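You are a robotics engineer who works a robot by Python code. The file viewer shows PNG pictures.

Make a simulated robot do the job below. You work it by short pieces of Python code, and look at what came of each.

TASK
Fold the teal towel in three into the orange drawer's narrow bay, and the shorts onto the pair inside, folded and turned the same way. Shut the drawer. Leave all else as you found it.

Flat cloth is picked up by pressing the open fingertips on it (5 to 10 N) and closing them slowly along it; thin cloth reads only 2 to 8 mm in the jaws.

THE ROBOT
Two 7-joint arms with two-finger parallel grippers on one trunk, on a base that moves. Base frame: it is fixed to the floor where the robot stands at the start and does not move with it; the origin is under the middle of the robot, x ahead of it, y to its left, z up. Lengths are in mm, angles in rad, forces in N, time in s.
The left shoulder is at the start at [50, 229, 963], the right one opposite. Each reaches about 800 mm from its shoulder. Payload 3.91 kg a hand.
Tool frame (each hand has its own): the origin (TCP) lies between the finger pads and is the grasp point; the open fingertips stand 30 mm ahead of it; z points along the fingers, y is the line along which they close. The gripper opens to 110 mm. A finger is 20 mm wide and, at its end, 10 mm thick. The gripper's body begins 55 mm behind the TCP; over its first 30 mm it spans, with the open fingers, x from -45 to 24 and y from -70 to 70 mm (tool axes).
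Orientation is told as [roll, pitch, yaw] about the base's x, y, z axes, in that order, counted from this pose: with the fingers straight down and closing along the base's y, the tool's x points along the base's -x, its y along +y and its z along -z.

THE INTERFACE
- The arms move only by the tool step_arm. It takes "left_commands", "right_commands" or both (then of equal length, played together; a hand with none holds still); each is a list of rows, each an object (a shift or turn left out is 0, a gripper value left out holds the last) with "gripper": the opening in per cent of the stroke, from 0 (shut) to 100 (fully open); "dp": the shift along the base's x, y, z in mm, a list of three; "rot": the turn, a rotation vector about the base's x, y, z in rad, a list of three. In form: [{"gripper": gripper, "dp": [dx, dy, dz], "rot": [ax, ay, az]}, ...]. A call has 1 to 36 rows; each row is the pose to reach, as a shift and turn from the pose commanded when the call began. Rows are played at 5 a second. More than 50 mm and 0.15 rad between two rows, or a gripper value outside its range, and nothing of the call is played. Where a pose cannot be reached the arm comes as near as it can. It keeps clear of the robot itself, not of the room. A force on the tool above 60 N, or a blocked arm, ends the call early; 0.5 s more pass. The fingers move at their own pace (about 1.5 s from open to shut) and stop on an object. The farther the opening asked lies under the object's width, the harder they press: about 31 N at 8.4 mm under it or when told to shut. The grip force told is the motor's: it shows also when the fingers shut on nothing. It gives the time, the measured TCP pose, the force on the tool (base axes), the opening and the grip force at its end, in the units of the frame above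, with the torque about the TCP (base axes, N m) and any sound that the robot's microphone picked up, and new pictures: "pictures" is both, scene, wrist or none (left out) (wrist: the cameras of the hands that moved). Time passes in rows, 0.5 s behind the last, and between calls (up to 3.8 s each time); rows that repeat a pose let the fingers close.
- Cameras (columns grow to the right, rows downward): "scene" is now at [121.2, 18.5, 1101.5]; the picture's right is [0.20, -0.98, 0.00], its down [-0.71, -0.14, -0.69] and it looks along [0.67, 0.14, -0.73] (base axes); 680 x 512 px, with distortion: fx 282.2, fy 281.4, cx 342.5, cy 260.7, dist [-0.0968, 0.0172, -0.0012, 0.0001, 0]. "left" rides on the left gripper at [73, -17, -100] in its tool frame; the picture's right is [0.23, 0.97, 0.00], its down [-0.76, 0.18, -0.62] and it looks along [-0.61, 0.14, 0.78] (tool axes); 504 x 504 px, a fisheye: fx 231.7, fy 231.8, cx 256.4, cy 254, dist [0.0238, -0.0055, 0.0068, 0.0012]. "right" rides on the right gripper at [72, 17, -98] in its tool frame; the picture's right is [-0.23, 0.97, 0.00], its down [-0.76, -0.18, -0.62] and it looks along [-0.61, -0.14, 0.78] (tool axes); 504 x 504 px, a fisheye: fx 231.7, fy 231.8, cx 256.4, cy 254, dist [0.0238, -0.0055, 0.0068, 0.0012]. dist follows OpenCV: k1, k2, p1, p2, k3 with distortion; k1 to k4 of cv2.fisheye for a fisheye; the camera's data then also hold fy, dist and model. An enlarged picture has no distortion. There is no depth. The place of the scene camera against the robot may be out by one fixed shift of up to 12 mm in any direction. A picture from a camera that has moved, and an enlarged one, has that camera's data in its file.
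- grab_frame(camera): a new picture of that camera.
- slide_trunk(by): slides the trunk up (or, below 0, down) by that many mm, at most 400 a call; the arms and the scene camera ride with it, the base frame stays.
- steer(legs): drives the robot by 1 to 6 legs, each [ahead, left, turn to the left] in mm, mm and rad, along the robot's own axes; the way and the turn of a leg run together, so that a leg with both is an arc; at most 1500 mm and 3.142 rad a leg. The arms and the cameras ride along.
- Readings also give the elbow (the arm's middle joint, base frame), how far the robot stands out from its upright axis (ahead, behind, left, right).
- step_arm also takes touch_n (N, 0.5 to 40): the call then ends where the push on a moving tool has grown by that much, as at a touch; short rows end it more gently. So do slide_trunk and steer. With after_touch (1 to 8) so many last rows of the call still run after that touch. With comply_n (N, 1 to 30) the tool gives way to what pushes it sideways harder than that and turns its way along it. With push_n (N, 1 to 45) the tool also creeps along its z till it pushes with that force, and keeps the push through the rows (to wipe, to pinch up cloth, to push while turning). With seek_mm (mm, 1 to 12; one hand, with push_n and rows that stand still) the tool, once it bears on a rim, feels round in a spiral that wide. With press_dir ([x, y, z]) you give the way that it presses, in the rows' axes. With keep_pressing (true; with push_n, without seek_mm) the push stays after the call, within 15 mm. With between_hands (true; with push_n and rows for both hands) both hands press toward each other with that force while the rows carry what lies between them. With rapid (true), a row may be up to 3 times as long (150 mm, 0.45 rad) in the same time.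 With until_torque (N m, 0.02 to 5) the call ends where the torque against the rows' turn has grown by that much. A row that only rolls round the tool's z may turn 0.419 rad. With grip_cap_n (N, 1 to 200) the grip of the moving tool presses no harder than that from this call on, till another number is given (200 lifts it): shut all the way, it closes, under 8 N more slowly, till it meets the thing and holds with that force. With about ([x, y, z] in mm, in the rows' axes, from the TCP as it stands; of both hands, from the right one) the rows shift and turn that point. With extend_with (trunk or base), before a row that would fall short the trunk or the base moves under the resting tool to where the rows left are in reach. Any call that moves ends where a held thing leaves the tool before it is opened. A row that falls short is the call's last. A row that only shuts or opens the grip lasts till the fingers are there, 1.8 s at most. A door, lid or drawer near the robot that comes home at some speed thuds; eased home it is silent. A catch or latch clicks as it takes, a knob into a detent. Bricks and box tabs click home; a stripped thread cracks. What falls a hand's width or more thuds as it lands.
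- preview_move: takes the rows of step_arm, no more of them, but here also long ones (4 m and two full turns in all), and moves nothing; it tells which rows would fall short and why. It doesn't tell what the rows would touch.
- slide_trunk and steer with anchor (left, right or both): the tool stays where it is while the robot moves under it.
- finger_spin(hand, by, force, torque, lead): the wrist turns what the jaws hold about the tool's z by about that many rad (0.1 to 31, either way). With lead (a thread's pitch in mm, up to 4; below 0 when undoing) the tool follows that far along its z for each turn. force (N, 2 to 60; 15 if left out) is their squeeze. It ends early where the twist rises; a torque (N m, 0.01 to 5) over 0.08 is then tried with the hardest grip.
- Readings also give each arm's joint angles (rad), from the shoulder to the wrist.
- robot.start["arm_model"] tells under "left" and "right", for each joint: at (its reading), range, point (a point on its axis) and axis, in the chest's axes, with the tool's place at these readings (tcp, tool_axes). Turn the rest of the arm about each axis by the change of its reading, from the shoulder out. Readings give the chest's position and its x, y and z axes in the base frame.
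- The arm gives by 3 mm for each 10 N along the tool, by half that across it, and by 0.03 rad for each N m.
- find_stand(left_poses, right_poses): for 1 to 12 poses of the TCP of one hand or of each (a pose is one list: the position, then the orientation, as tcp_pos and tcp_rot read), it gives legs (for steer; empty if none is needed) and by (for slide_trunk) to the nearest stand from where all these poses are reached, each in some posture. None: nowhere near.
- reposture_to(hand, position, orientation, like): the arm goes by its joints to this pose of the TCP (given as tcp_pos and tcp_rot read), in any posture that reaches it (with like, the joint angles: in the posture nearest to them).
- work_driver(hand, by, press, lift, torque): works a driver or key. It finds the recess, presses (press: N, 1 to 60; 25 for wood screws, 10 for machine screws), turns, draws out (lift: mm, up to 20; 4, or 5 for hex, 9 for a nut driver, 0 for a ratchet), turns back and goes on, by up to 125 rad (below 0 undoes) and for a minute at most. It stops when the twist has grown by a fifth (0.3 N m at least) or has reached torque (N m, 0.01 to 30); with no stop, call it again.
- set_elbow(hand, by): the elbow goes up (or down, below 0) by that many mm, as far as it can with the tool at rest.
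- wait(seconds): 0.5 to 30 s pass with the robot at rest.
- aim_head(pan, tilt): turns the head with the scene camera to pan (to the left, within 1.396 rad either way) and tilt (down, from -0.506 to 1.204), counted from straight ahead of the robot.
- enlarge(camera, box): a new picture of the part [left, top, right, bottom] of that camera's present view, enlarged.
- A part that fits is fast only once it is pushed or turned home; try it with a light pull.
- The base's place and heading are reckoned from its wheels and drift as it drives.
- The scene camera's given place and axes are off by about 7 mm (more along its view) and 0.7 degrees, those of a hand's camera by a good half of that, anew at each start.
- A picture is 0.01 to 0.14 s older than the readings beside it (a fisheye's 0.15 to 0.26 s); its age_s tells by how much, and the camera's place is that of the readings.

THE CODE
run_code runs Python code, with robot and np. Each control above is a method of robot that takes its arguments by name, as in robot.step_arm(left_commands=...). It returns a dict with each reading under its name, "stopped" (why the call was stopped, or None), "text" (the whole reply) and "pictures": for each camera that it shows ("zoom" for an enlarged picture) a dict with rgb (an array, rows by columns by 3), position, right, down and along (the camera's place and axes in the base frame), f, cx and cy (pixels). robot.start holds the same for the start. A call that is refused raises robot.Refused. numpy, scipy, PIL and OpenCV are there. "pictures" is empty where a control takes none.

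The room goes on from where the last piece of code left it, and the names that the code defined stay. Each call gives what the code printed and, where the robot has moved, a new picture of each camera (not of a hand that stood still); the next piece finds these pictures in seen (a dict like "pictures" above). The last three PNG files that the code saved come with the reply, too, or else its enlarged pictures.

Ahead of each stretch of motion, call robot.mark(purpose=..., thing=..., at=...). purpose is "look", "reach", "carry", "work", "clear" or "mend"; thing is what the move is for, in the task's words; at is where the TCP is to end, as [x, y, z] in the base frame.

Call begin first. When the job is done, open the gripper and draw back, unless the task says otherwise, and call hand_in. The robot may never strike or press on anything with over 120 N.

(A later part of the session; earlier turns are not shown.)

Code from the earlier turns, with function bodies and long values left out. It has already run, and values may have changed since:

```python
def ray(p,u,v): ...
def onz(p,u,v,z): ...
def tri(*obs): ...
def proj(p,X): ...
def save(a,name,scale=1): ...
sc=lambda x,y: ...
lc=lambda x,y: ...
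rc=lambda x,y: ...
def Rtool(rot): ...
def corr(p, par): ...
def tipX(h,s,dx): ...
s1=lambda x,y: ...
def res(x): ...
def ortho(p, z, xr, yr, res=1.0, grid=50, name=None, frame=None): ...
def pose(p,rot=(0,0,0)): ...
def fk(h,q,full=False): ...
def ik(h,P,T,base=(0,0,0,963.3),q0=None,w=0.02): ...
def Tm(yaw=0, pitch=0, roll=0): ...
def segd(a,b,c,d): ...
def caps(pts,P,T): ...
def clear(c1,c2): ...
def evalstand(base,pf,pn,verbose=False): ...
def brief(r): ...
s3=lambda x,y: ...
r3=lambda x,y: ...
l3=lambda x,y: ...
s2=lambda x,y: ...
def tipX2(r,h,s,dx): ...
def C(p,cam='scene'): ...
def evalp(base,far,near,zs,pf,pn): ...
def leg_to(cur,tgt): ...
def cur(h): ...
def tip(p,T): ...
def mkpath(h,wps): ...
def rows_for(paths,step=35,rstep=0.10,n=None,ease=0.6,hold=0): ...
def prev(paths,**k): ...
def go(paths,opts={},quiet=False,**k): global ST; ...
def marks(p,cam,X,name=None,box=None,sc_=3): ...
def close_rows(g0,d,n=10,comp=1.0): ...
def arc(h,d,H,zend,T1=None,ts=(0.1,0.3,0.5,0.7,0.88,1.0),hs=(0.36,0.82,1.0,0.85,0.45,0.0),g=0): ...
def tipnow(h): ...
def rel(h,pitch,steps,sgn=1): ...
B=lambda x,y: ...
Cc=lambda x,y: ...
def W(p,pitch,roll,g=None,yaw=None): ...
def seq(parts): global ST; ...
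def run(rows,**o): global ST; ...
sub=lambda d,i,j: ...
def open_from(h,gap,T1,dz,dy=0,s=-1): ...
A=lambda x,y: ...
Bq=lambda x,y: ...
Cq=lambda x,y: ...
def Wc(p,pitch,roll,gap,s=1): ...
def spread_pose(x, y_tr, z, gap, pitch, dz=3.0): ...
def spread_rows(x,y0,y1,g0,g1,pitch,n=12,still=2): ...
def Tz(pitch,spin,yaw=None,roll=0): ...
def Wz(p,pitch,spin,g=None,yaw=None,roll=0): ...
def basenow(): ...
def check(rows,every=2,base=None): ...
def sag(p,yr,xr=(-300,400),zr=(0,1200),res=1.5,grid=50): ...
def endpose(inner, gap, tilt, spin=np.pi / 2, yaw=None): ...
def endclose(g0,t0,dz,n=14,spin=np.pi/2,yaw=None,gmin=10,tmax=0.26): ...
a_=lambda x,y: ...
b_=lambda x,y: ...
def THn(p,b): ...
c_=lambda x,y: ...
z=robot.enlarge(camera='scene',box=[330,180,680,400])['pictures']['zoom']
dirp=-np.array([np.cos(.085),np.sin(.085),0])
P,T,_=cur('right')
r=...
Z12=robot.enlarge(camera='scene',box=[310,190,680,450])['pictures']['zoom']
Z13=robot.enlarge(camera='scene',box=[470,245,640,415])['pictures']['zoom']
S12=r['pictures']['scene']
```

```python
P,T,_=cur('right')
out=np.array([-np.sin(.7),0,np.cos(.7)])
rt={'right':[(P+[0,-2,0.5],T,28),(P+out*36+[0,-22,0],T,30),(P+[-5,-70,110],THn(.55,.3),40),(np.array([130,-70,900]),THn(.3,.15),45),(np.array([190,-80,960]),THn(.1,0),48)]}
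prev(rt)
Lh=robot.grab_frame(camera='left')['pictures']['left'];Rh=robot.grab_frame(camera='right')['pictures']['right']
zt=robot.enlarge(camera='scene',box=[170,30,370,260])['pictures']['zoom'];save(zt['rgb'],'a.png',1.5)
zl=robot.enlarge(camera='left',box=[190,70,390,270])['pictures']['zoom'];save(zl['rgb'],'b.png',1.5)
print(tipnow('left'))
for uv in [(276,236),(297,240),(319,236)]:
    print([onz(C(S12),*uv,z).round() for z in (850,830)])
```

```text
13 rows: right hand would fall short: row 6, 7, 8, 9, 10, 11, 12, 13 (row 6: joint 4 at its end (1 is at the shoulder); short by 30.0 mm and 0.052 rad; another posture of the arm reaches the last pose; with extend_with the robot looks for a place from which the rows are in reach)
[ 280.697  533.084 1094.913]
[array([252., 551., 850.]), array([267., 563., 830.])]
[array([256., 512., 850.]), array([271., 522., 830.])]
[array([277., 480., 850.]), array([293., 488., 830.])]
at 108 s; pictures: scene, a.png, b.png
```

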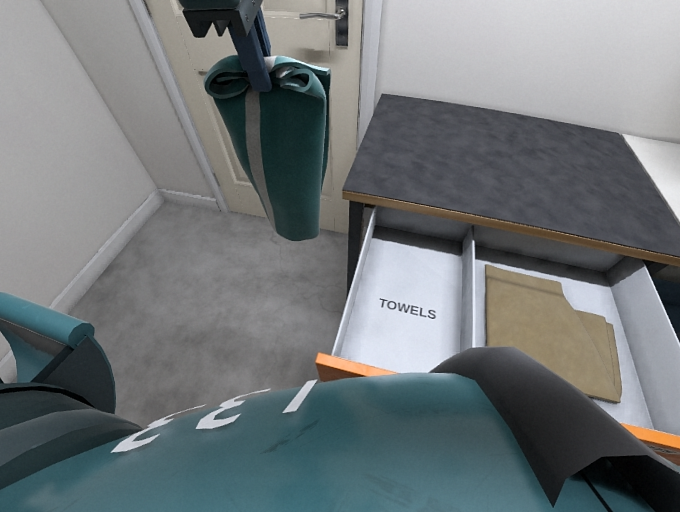

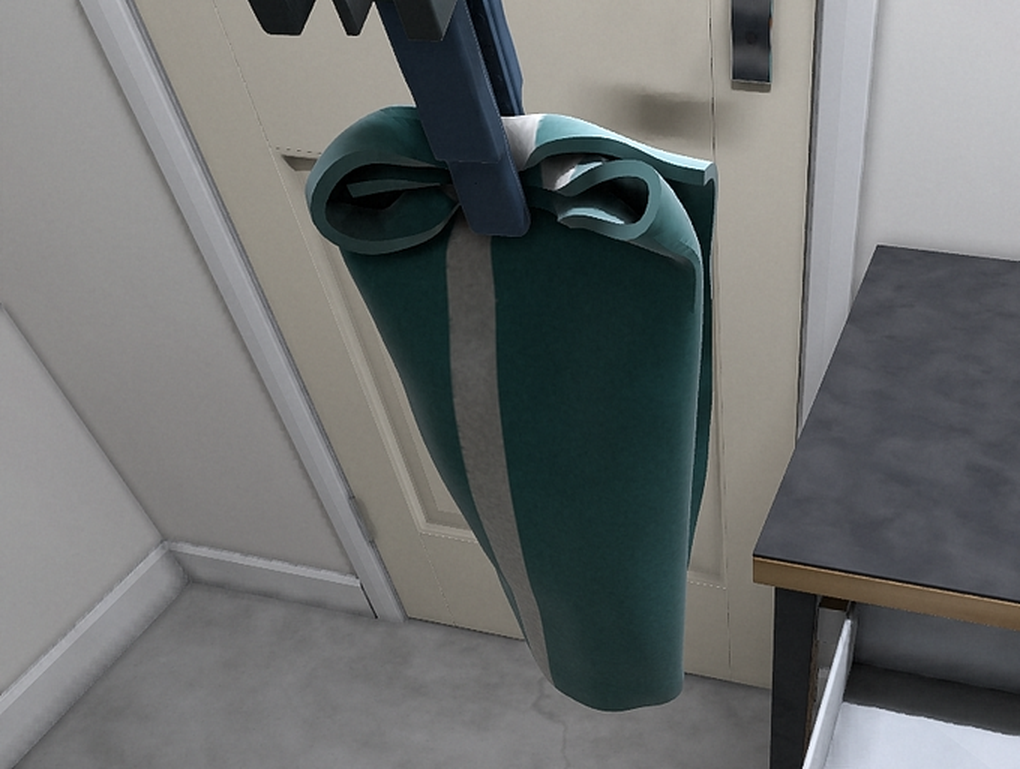

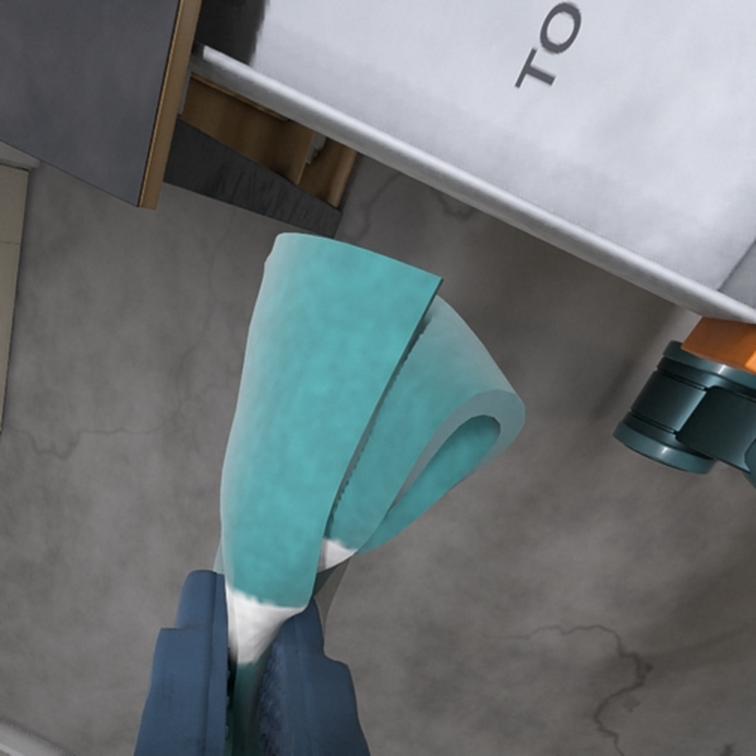

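```python
P,T,_=cur('right')
rt=[(P+out*36+[0,-25,0],T,30),(np.array([52,-85,760]),THn(.6,.33),36),(np.array([75,-170,835]),THn(.42,.25),42),(np.array([150,-180,915]),THn(.25,.12),46),(np.array([240,-130,960]),THn(.12,0),48)]
PL,TLc,_=cur('left')
lt=[(PL+[3,-4,0],TLc),Wz((310,495,1088),.3,np.pi/2,yaw=.19),Wz((365,410,1072),.31,np.pi/2,yaw=.15),Wz((420,330,1052),.33,np.pi/2,yaw=.1),Wz((440,303,1035),.35,np.pi/2,yaw=.08)]
first={'right':[(P+[0,-2,0.5],T,28)],'left':[(PL,TLc)]}
rows=seq([(first,dict(n=2,ease=0)),({'right':rt,'left':lt},dict(n=20,ease=0.7))])
print(robot.preview_move(**rows)['text']);check(rows,3)
```

```text
every row is in reach
0  l [ 272.  531. 1124.] e=0.0 el=[  74.  762. 1199.] r [ 74.  52. 694.] e=3.4 el=[-247. -159.  989.] clear 338
3  l [ 274.  529. 1124.] e=0.0 el=[  75.  761. 1200.] r [ 57.  39. 712.] e=0.0 el=[-332.    3.  955.] clear 338
6  l [ 283.  517. 1122.] e=0.0 el=[  86.  751. 1203.] r [ 51. -16. 738.] e=0.0 el=[-332.   -4.  957.] clear 338
9  l [ 309.  482. 1115.] e=0.0 el=[ 114.  723. 1207.] r [  53. -104.  771.] e=0.0 el=[-315.  -61.  967.] clear 338
12  l [ 359.  404. 1100.] e=0.0 el=[ 161.  652. 1211.] r [  77. -171.  839.] e=0.0 el=[-278. -130.  988.] clear 338
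15  l [ 408.  332. 1082.] e=0.0 el=[ 189.  576. 1205.] r [ 144. -180.  911.] e=0.0 el=[-196. -205. 1025.] clear 338
18  l [ 426.  307. 1069.] e=0.0 el=[ 195.  547. 1198.] r [ 203. -159.  946.] e=0.0 el=[-113. -239. 1064.] clear 338
21  l [ 430.  302. 1063.] e=0.0 el=[ 196.  542. 1194.] r [ 240. -130.  960.] e=0.0 el=[ -56. -244. 1093.] clear 293
at 108 s; pictures: scene
```

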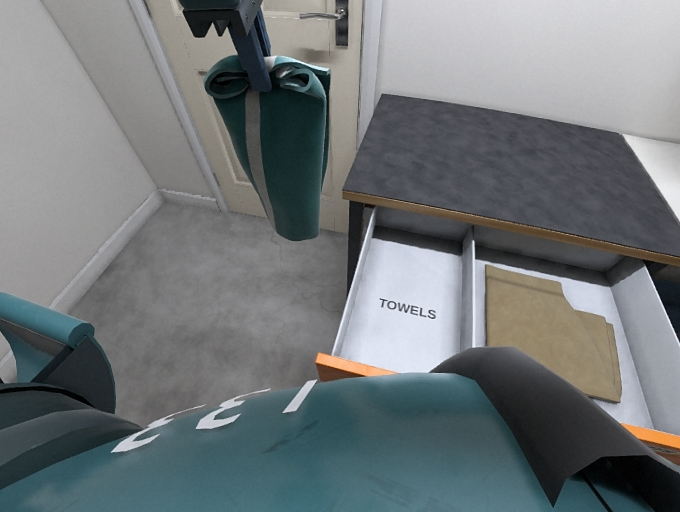

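```python
robot.mark(purpose='carry',thing='teal towel',at=lt[-1][0].round().tolist())
r=run(rows,pictures='both')
zt=robot.enlarge(camera='scene',box=[310,70,520,330])['pictures']['zoom'];save(zt['rgb'],'a.png',1.6)
zr=robot.enlarge(camera='right',box=[150,0,400,200])['pictures']['zoom'];save(zr['rgb'],'b.png',1.5)
```

```text
22 rows
stopped: None
  t 114.2
  left_tcp_pos [429.5, 302.4, 1063.3]
  left_tcp_rot [-0.351, -0.002, 1.653]
  left_contact_force [0.0, -0.1, -0.7]
  left_finger_gap 9.9
  left_grip_force 28.5
  left_joint angles [1.854, 0.051, -1.55, 1.134, -1.642, 1.564, -0.48]
  left_elbow [196.0, 540.8, 1192.1]
  right_tcp_pos [231.2, -128.8, 959.7]
  right_tcp_rot [0.11, 0.009, -1.492]
  right_contact_force [0.5, -0.1, 0.2]
  right_finger_gap 51.0
  right_grip_force 0.0
  right_joint angles [-0.78, 1.417, 1.004, 2.073, -1.595, 1.709, -1.197]
  right_elbow [-59.0, -243.0, 1076.1]
  robot x, y, heading [-135.2, 292.4, 0.072]
  chest position [-134.8, 291.0, 1105.5]
  > left joints allow a turn about the tool's z of: [2.443, -3.491]
  > right joints allow a turn about the tool's z of: [4.189, -1.745]
at 115 s; pictures: scene, right, left, a.png, b.png
```

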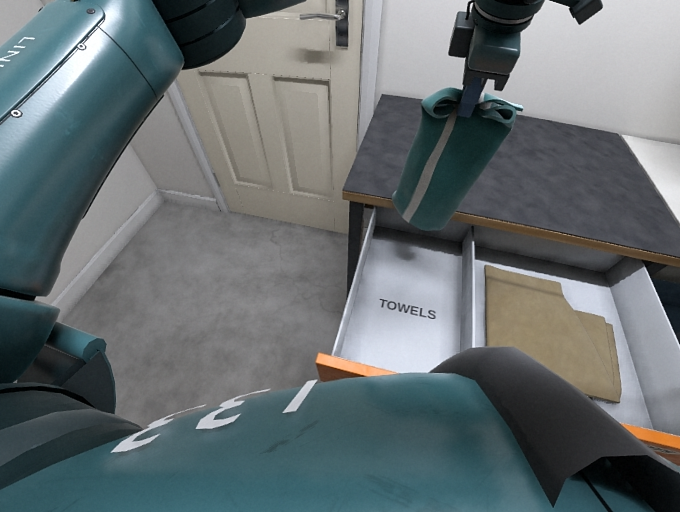

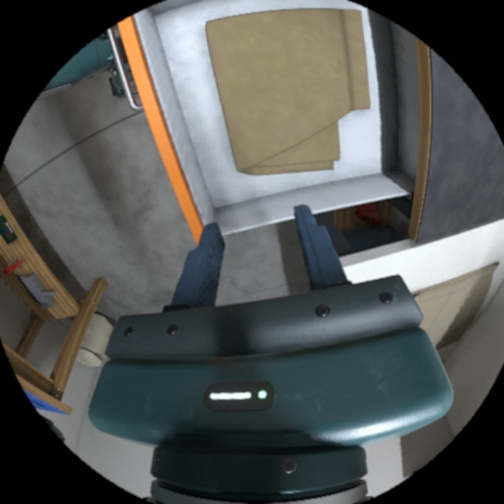

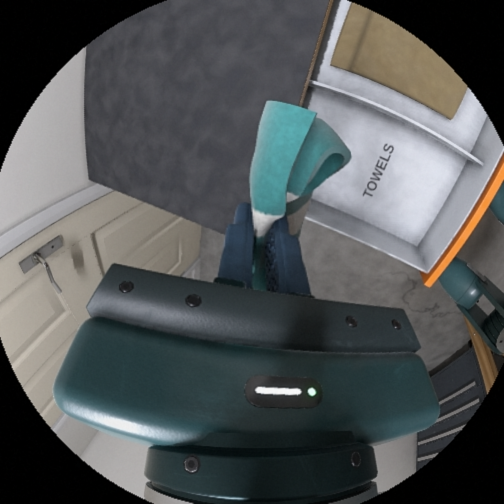

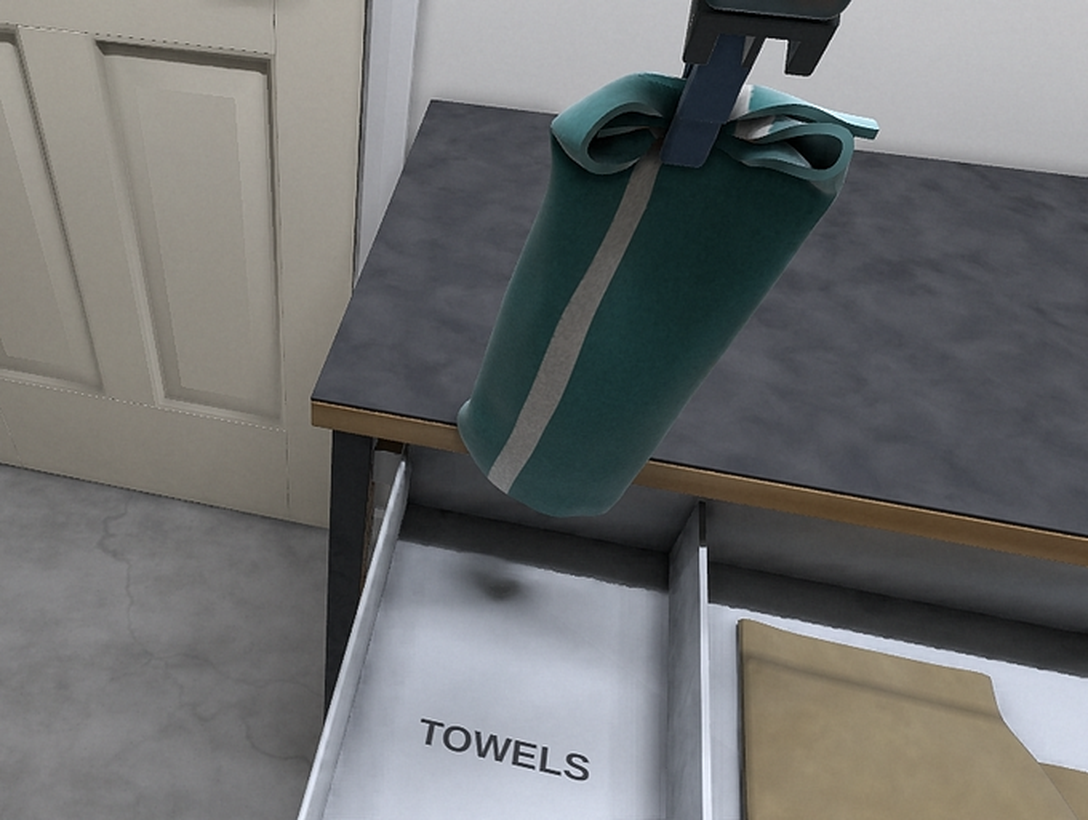

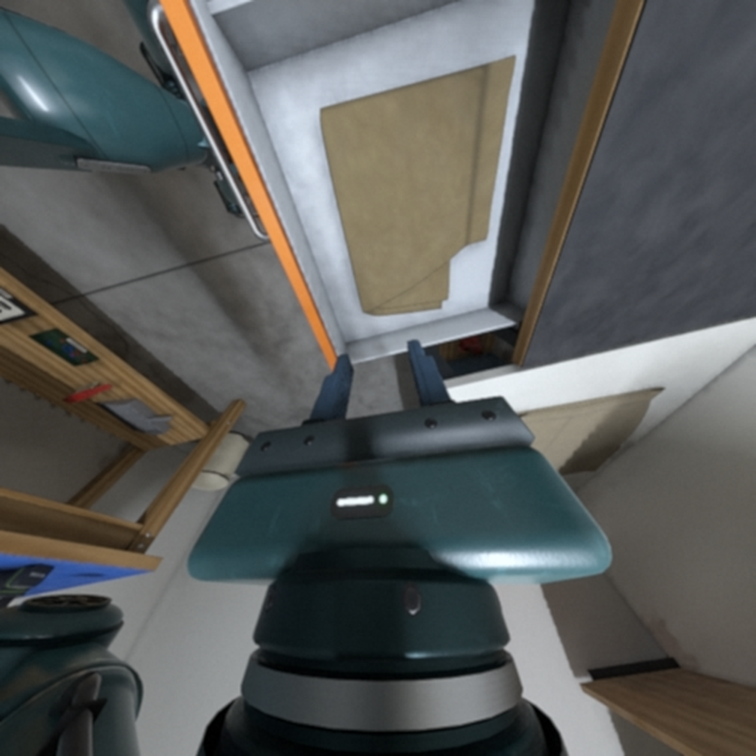

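```python
L14=r['pictures']['left'];R14=r['pictures']['right']
zl=robot.enlarge(camera='left',box=[290,60,504,300])['pictures']['zoom'];save(zl['rgb'],'a.png',2)
save(R14['rgb'][0:250,100:440],'b.png',4)
save(np.hstack([ortho(C(R14,'right'),660,(80,600),(-260,180),0.7),ortho(C(Z12),660,(80,600),(-260,180),0.7)]),'c.png')
```

```text
at 115 s; pictures: a.png, b.png, c.png
```

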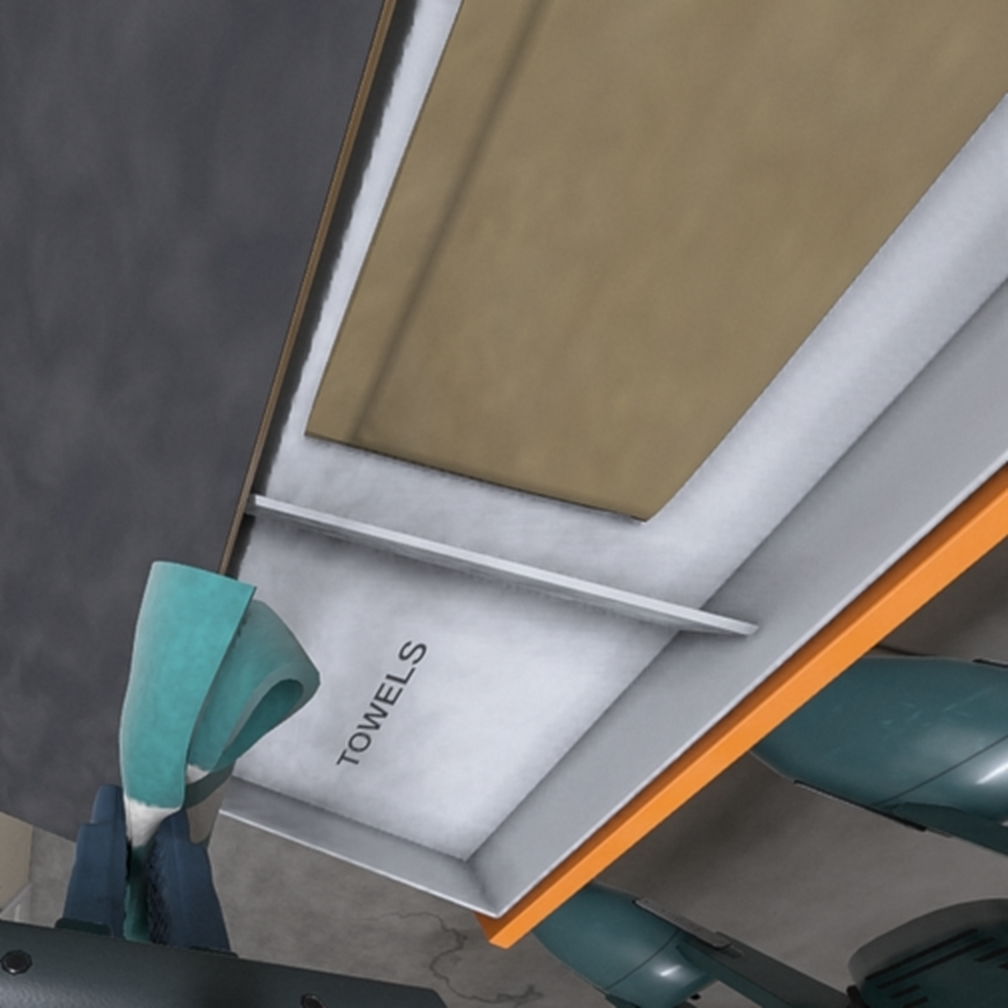

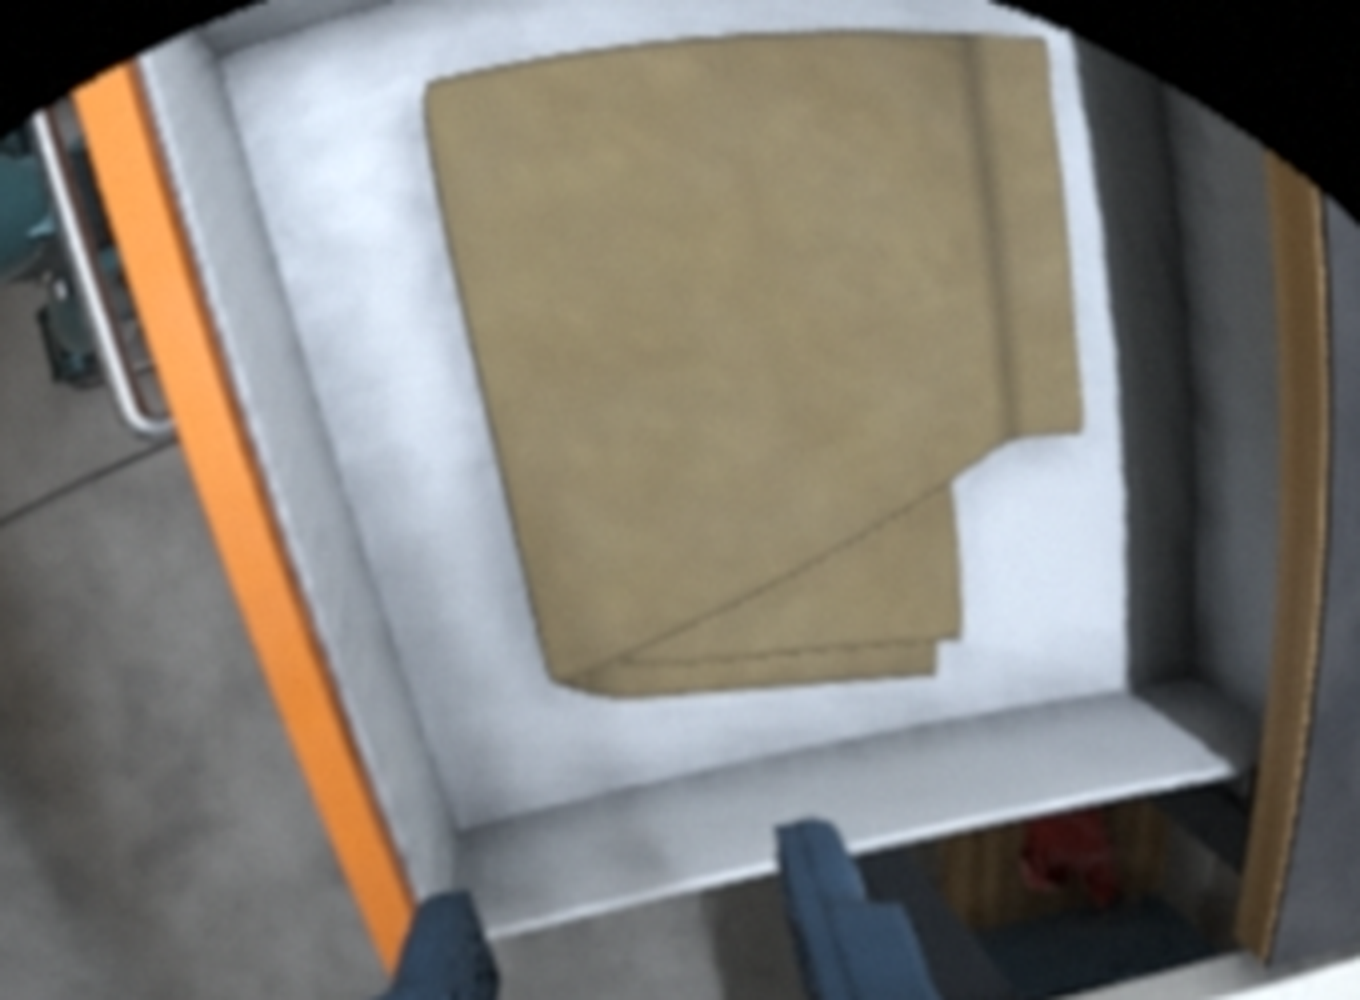

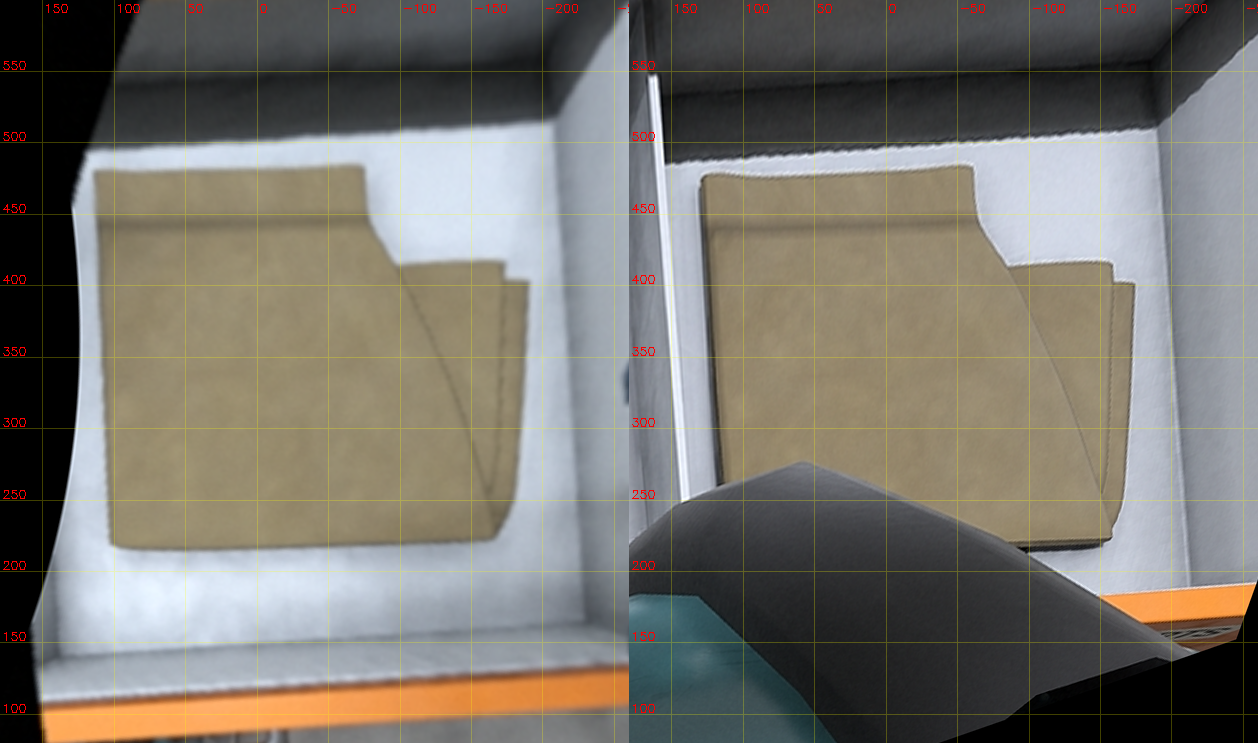

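```python
s_=lambda x,y:(C(Z12),x/2-.25,y/2-.25);l_=lambda x,y:(C(zl,'left'),x/2-.25,y/2-.25);r_=lambda x,y:(C(R14,'right'),100+x/4-.38,y/4-.38)
print('T foot',tri(s_(236,437),l_(358,766)))
print('S',tri(s_(399,463),l_(413,650)))
print('front panel top outer',tri(s_(22,621),l_(491,945)),'inner',tri(s_(35,586),l_(477,914)))
print('ref FL',tri(s_(580,301),l_(305,433),r_(1046,38)))
print('ref FR',tri(s_(850,362),r_(1082,432)))
print('ref NR',tri(s_(1108,797),r_(553,680)))
print('ref NL',tri(l_(648,522),r_(426,88)))
print('ref leg1',tri(s_(1027,488),r_(960,637)),'leg2',tri(s_(1060,514),r_(936,674)))
print('floor BR',tri(s_(1025,330),r_(1197,680)))
for z in(640,648): print('floor NL',onz(*l_(468,860),z),'floor N div',onz(*l_(680,633),z),'floor NR',onz(*r_(456,830),z),'floor N div r',onz(*r_(222,60),z))
print('div top front',tri(l_(755,628),s_(541,400))[0], onz(*l_(755,628),740))
print('bench edge',onz(*l_(243,510),802),onz(*l_(385,10),802),onz(*r_(1326,300),802),onz(*r_(1270,960),802))
```

```text
T foot (array([283.7, 346.4, 652.5]), [0.8, 0.8])
S (array([304.5, 233.1, 645.5]), [1.1, 1.1])
front panel top outer (array([ 95.5, 423.2, 756.2]), [3.8, 3.8]) inner (array([116.7, 418.2, 735.4]), [5.6, 5.6])
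ref FL (array([485.8, 122.2, 648.3]), [0.8, 4.1, 3.9])
ref FR (array([499.7, -74.7, 639.4]), [2.2, 2.2])
ref NR (array([ 225.8, -165.5,  653.5]), [2.6, 2.6])
ref NL (array([215.8, 105.8, 651.1]), [3.1, 3.1])
ref leg1 (array([ 428.9, -177.5,  638.8]), [2.2, 2.2]) leg2 (array([ 416.6, -196.5,  636.4]), [2.5, 2.5])
floor BR (array([ 590.9, -217.2,  626.7]), [0.2, 0.2])
floor NL [109.263 396.422 640.   ] floor N div [127.92  154.787 640.   ] floor NR [ 161.27  -237.441  640.   ] floor N div r [138.028 146.413 640.   ]
floor NL [113.945 393.84  648.   ] floor N div [132.319 155.869 648.   ] floor NR [ 162.559 -233.973  648.   ] floor N div r [139.751 142.718 648.   ]
div top front [234.8 195.7 865.9] [150.802 153.998 740.   ]
bench edge [482.801 196.035 802.   ] [498.717  35.267 802.   ] [499.038 -13.77  802.   ] [ 518.126 -285.663  802.   ]
at 115 s; pictures: none, as the robot has not moved
```

```python
ld={'left':[Wz((452,303,970),.35,np.pi/2,yaw=.08),Wz((456,303,905),.35,np.pi/2,yaw=.08),Wz((425,301,868),.35,np.pi/2,yaw=.08),Wz((380,298,828),.33,np.pi/2,yaw=.08),Wz((335,294,785),.3,np.pi/2,yaw=.08)]}
prev({'left':ld['left']+[Wz((280,290,720),.2,np.pi/2,yaw=.08),Wz((225,287,660),0,np.pi/2,yaw=.08),Wz((205,287,660),-.3,np.pi/2,yaw=.08)]})
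robot.mark(purpose='carry',thing='teal towel',at=[228,287,690])
r=go(ld,dict(pictures='both'),n=18,ease=0.5)
zt=robot.enlarge(camera='scene',box=[320,150,510,370])['pictures']['zoom'];save(zt['rgb'],'a.png',1.6)
save(r['pictures']['left']['rgb'][0:330,20:460],'b.png',2.5)
```

```text
18 rows: every row is in reach
18 rows
stopped: None
  t 118.9
  left_tcp_pos [325.4, 293.5, 814.2]
  left_tcp_rot [-0.298, 0.0, 1.646]
  left_contact_force [0.1, 0.3, -0.4]
  left_finger_gap 10.1
  left_grip_force 28.8
  left_joint angles [1.499, 0.145, -1.833, 1.607, -1.965, 1.29, 0.0]
  left_elbow [204.1, 570.9, 1077.2]
  right_tcp_pos [231.0, -128.8, 959.5]
  right_tcp_rot [0.11, 0.009, -1.491]
  right_contact_force [0.3, -0.3, 0.0]
  right_finger_gap 51.0
  right_grip_force 0.0
  right_joint angles [-0.778, 1.419, 1.005, 2.075, -1.593, 1.71, -1.197]
  right_elbow [-58.9, -242.9, 1074.9]
  robot x, y, heading [-135.2, 292.4, 0.072]
  chest position [-134.9, 291.2, 1104.1]
  > left joints allow a turn about the tool's z of: [2.967, -3.491]
at 119 s; pictures: scene, left, a.png, b.png
```

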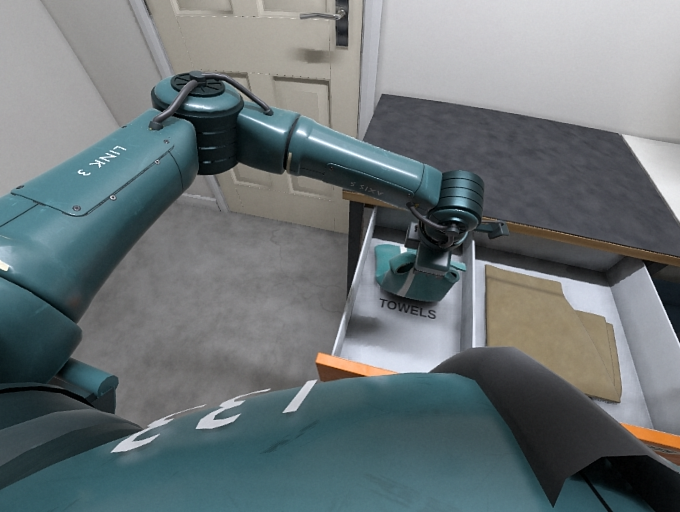

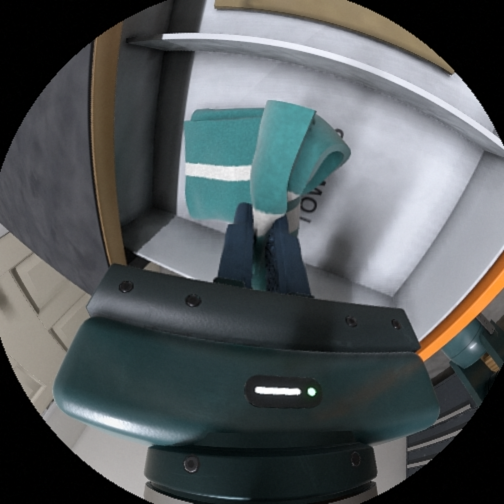

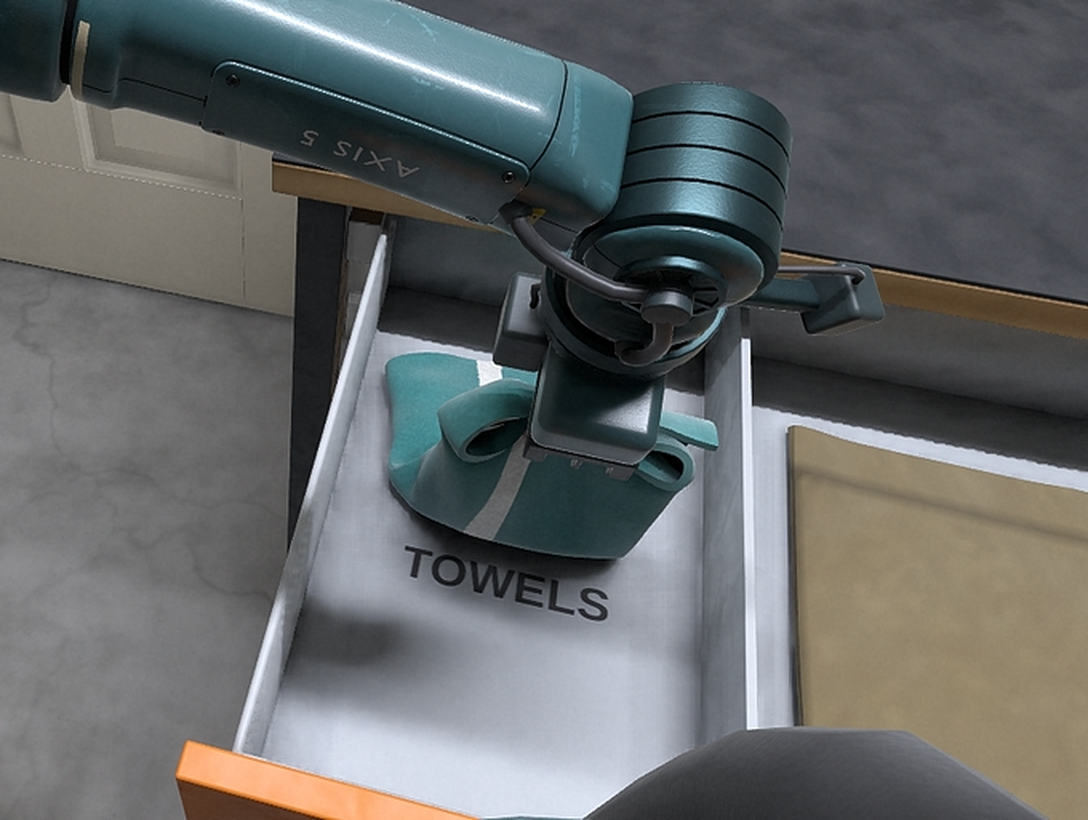

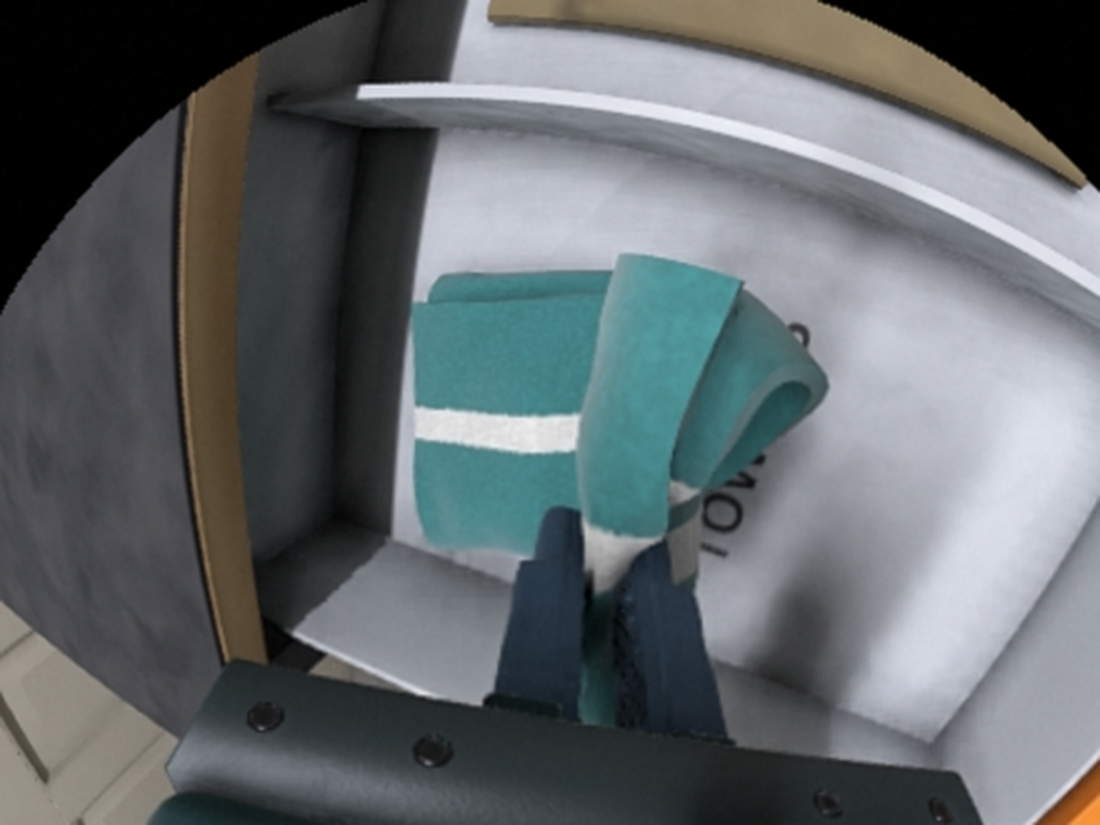

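```python
L15=r['pictures']['left']
l2=lambda x,y:(C(L15,'left'),20+x/2.5-.3,y/2.5-.3);s2_=lambda x,y:(C(zt),x/1.6-.2,y/1.6-.2)
print('stripe end',tri(l2(415,441),s2_(477,361)))
print('T foot',tri(l2(727,553),s2_(413,577)),tri(l2(727,553),l_(358,766)))
print('ref FL',tri(l2(490,14),s2_(792,427)))
print('floor BL',tri(l2(336,519),s2_(388,286)))
print('div top back',tri(l2(358,92),s2_(746,339)))
ortho(C(L15,'left'),650,(90,580),(100,450),0.55,grid=25,name='a.png')
ortho(C(zt),650,(90,580),(100,450),0.55,grid=25,name='b.png');
```

```text
stripe end (array([459.4, 345.5, 664.5]), [1.1, 1.1])
T foot (array([287. , 346.2, 645.3]), [0.4, 0.4]) (array([285.5, 346.3, 649.5]), [2.7, 2.7])
ref FL (array([484.2, 124.3, 650.1]), [0.2, 0.2])
floor BL (array([520.6, 426.9, 650.2]), [0.6, 0.6])
div top back (array([484.7, 182.8, 723.4]), [1.2, 1.2])
at 119 s; pictures: a.png, b.png
```

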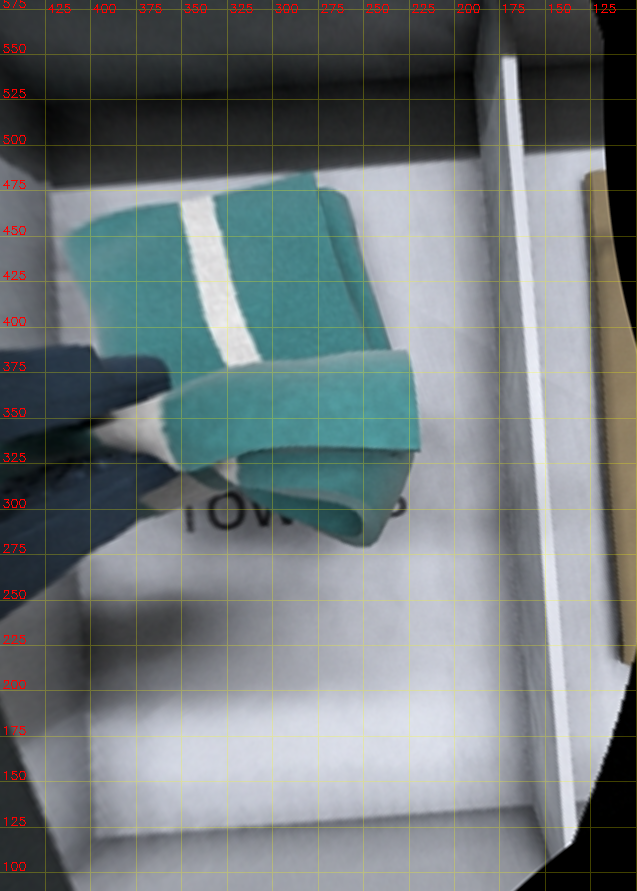

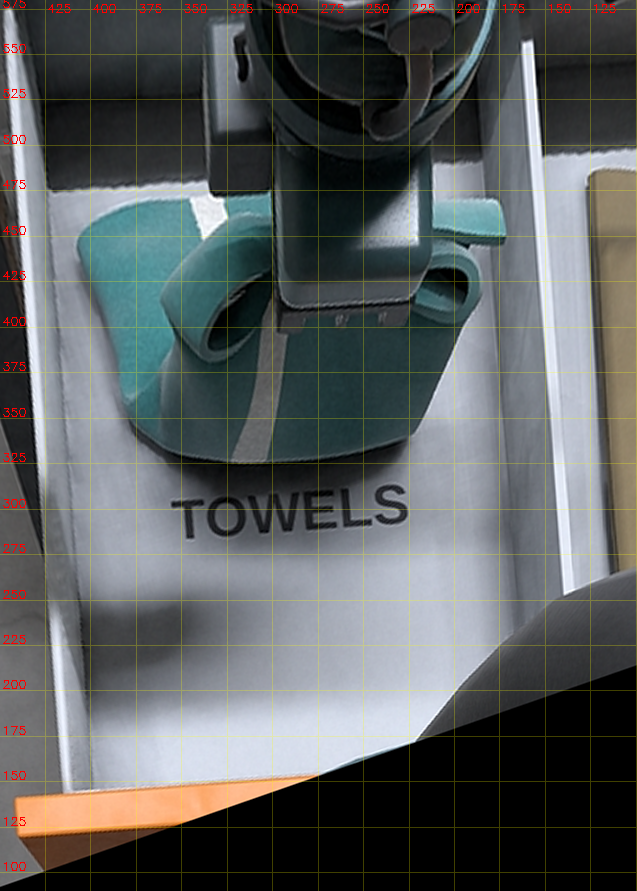

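```python
ld={'left':[Wz((285,291,738),.2,np.pi/2,yaw=.1),Wz((240,288,692),.03,np.pi/2,yaw=.12),Wz((213,287,665),-.1,np.pi/2,yaw=.13)]}
robot.mark(purpose='carry',thing='teal towel',at=ld['left'][-1][0].round().tolist())
r=go(ld,dict(pictures='both'),n=11,ease=0.7)
ortho(C(r['pictures']['left'],'left'),655,(90,580),(100,450),0.55,grid=25,name='a.png')
zt=robot.enlarge(camera='scene',box=[310,200,500,400])['pictures']['zoom'];save(zt['rgb'],'b.png',1.6)
```

```text
11 rows
stopped: None
  t 121.7
  left_tcp_pos [216.9, 287.2, 694.5]
  left_tcp_rot [0.092, 0.002, 1.7]
  left_contact_force [0.5, -0.2, 0.8]
  left_finger_gap 9.9
  left_grip_force 27.6
  left_joint angles [1.222, 0.131, -1.885, 1.546, -1.831, 1.22, -0.014]
  left_elbow [184.9, 566.0, 992.9]
  right_tcp_pos [231.0, -128.8, 959.5]
  right_tcp_rot [0.11, 0.009, -1.491]
  right_contact_force [0.3, -0.3, 0.0]
  right_finger_gap 51.0
  right_grip_force 0.1
  right_joint angles [-0.778, 1.419, 1.005, 2.075, -1.593, 1.71, -1.197]
  right_elbow [-58.9, -242.9, 1074.9]
  robot x, y, heading [-135.2, 292.4, 0.072]
  chest position [-135.0, 291.2, 1104.2]
  > left joints allow a turn about the tool's z of: [2.967, -3.665]
at 122 s; pictures: scene, left, a.png, b.png
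```

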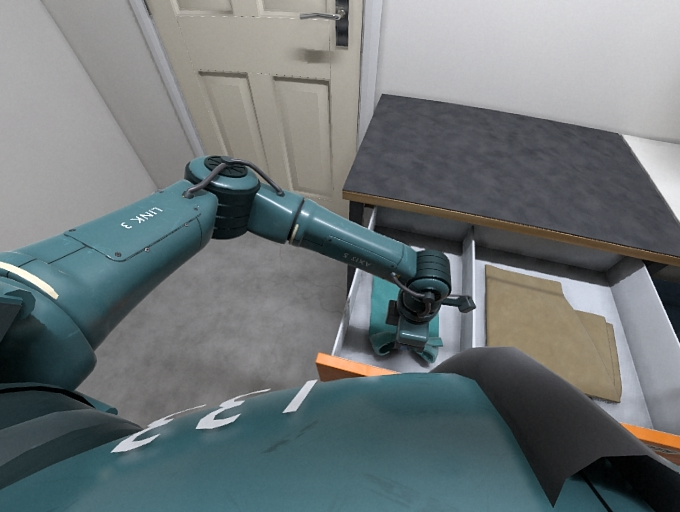

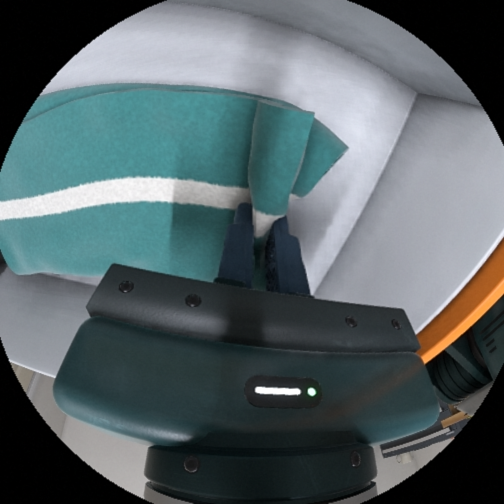

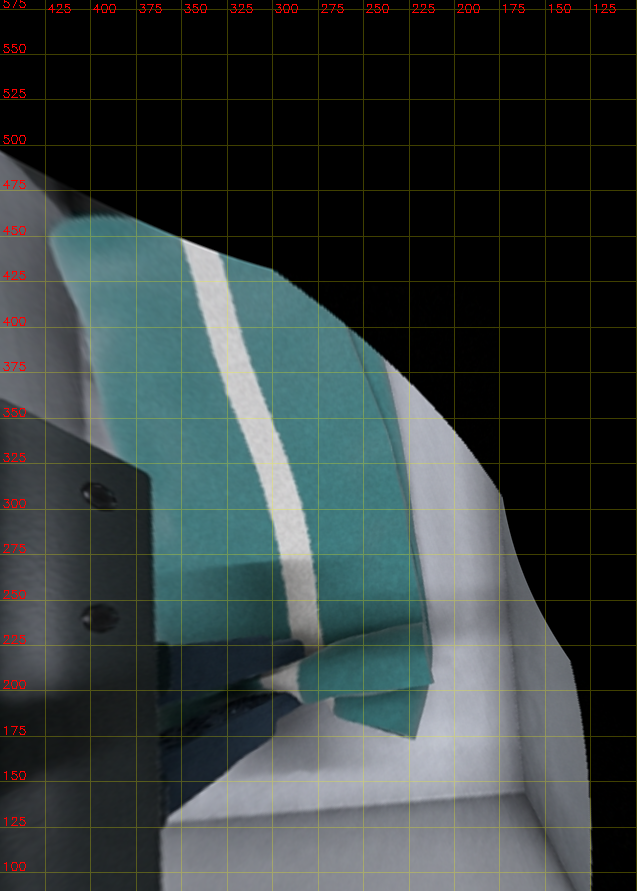

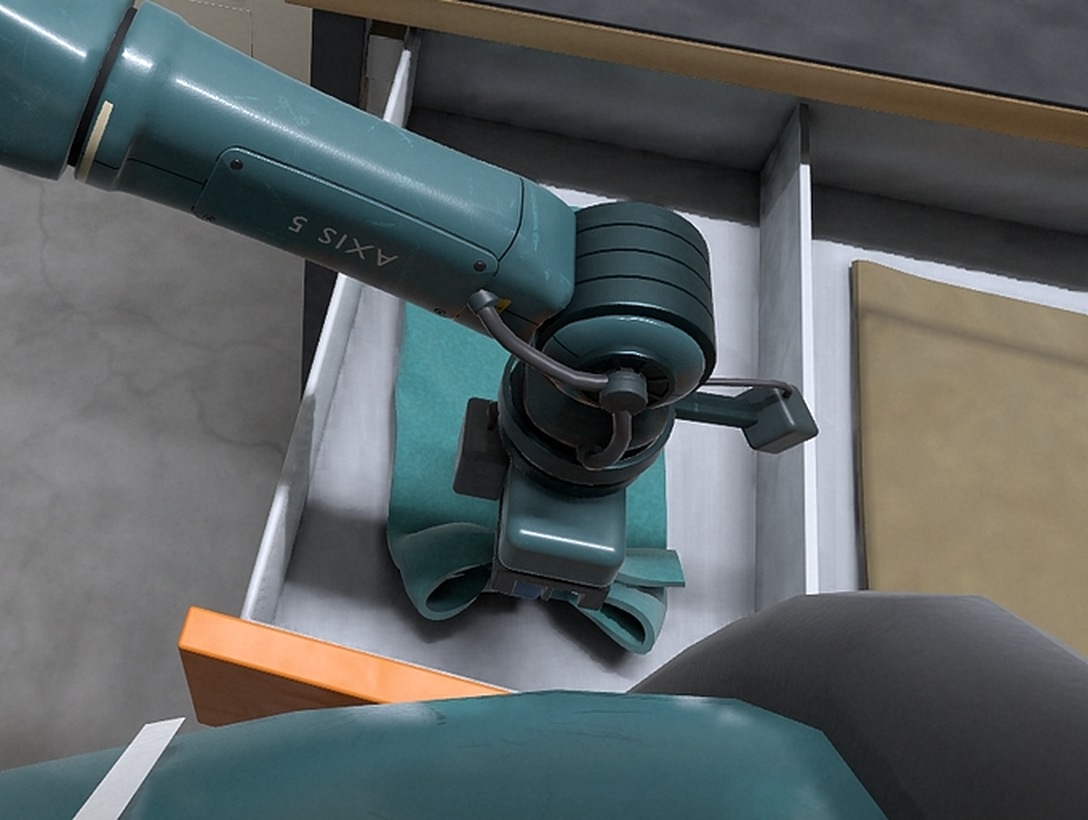

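```python
P,T,_=cur('left');inner=P+T@np.array([0,-5,30]);print(inner)
w1=endpose(inner+[0,0,1.5],62,-0.18,yaw=.13)
robot.mark(purpose='clear',thing='teal towel',at=[215,287,860])
r=go({'left':[w1]},dict(pictures='wrist'),n=6,ease=0.2)
save(r['pictures']['left']['rgb'][0:330,20:460],'b.png',2.5)
zt=robot.enlarge(camera='scene',box=[350,280,470,390])['pictures']['zoom'];save(zt['rgb'],'a.png',1.4)
```

```text
[219.112 287.426 664.168]
6 rows
stopped: None
  t 123.4
  left_tcp_pos [193.8, 284.5, 700.7]
  left_tcp_rot [0.183, 0.002, 1.703]
  left_contact_force [0.1, 0.1, -0.5]
  left_finger_gap 62.1
  left_grip_force 0.0
  left_joint angles [1.208, 0.141, -1.862, 1.574, -1.758, 1.246, -0.024]
  left_elbow [183.1, 569.1, 989.0]
  right_tcp_pos [231.0, -128.8, 959.4]
  right_tcp_rot [0.11, 0.009, -1.491]
  right_contact_force [0.3, -0.2, 0.0]
  right_finger_gap 51.0
  right_grip_force 0.0
  right_joint angles [-0.778, 1.419, 1.005, 2.075, -1.593, 1.71, -1.197]
  right_elbow [-58.9, -242.9, 1074.9]
  robot x, y, heading [-135.2, 292.4, 0.072]
  chest position [-134.9, 291.2, 1104.1]
  > left joints allow a turn about the tool's z of: [2.967, -3.491]
at 123 s; pictures: scene, left, b.png, a.png
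```

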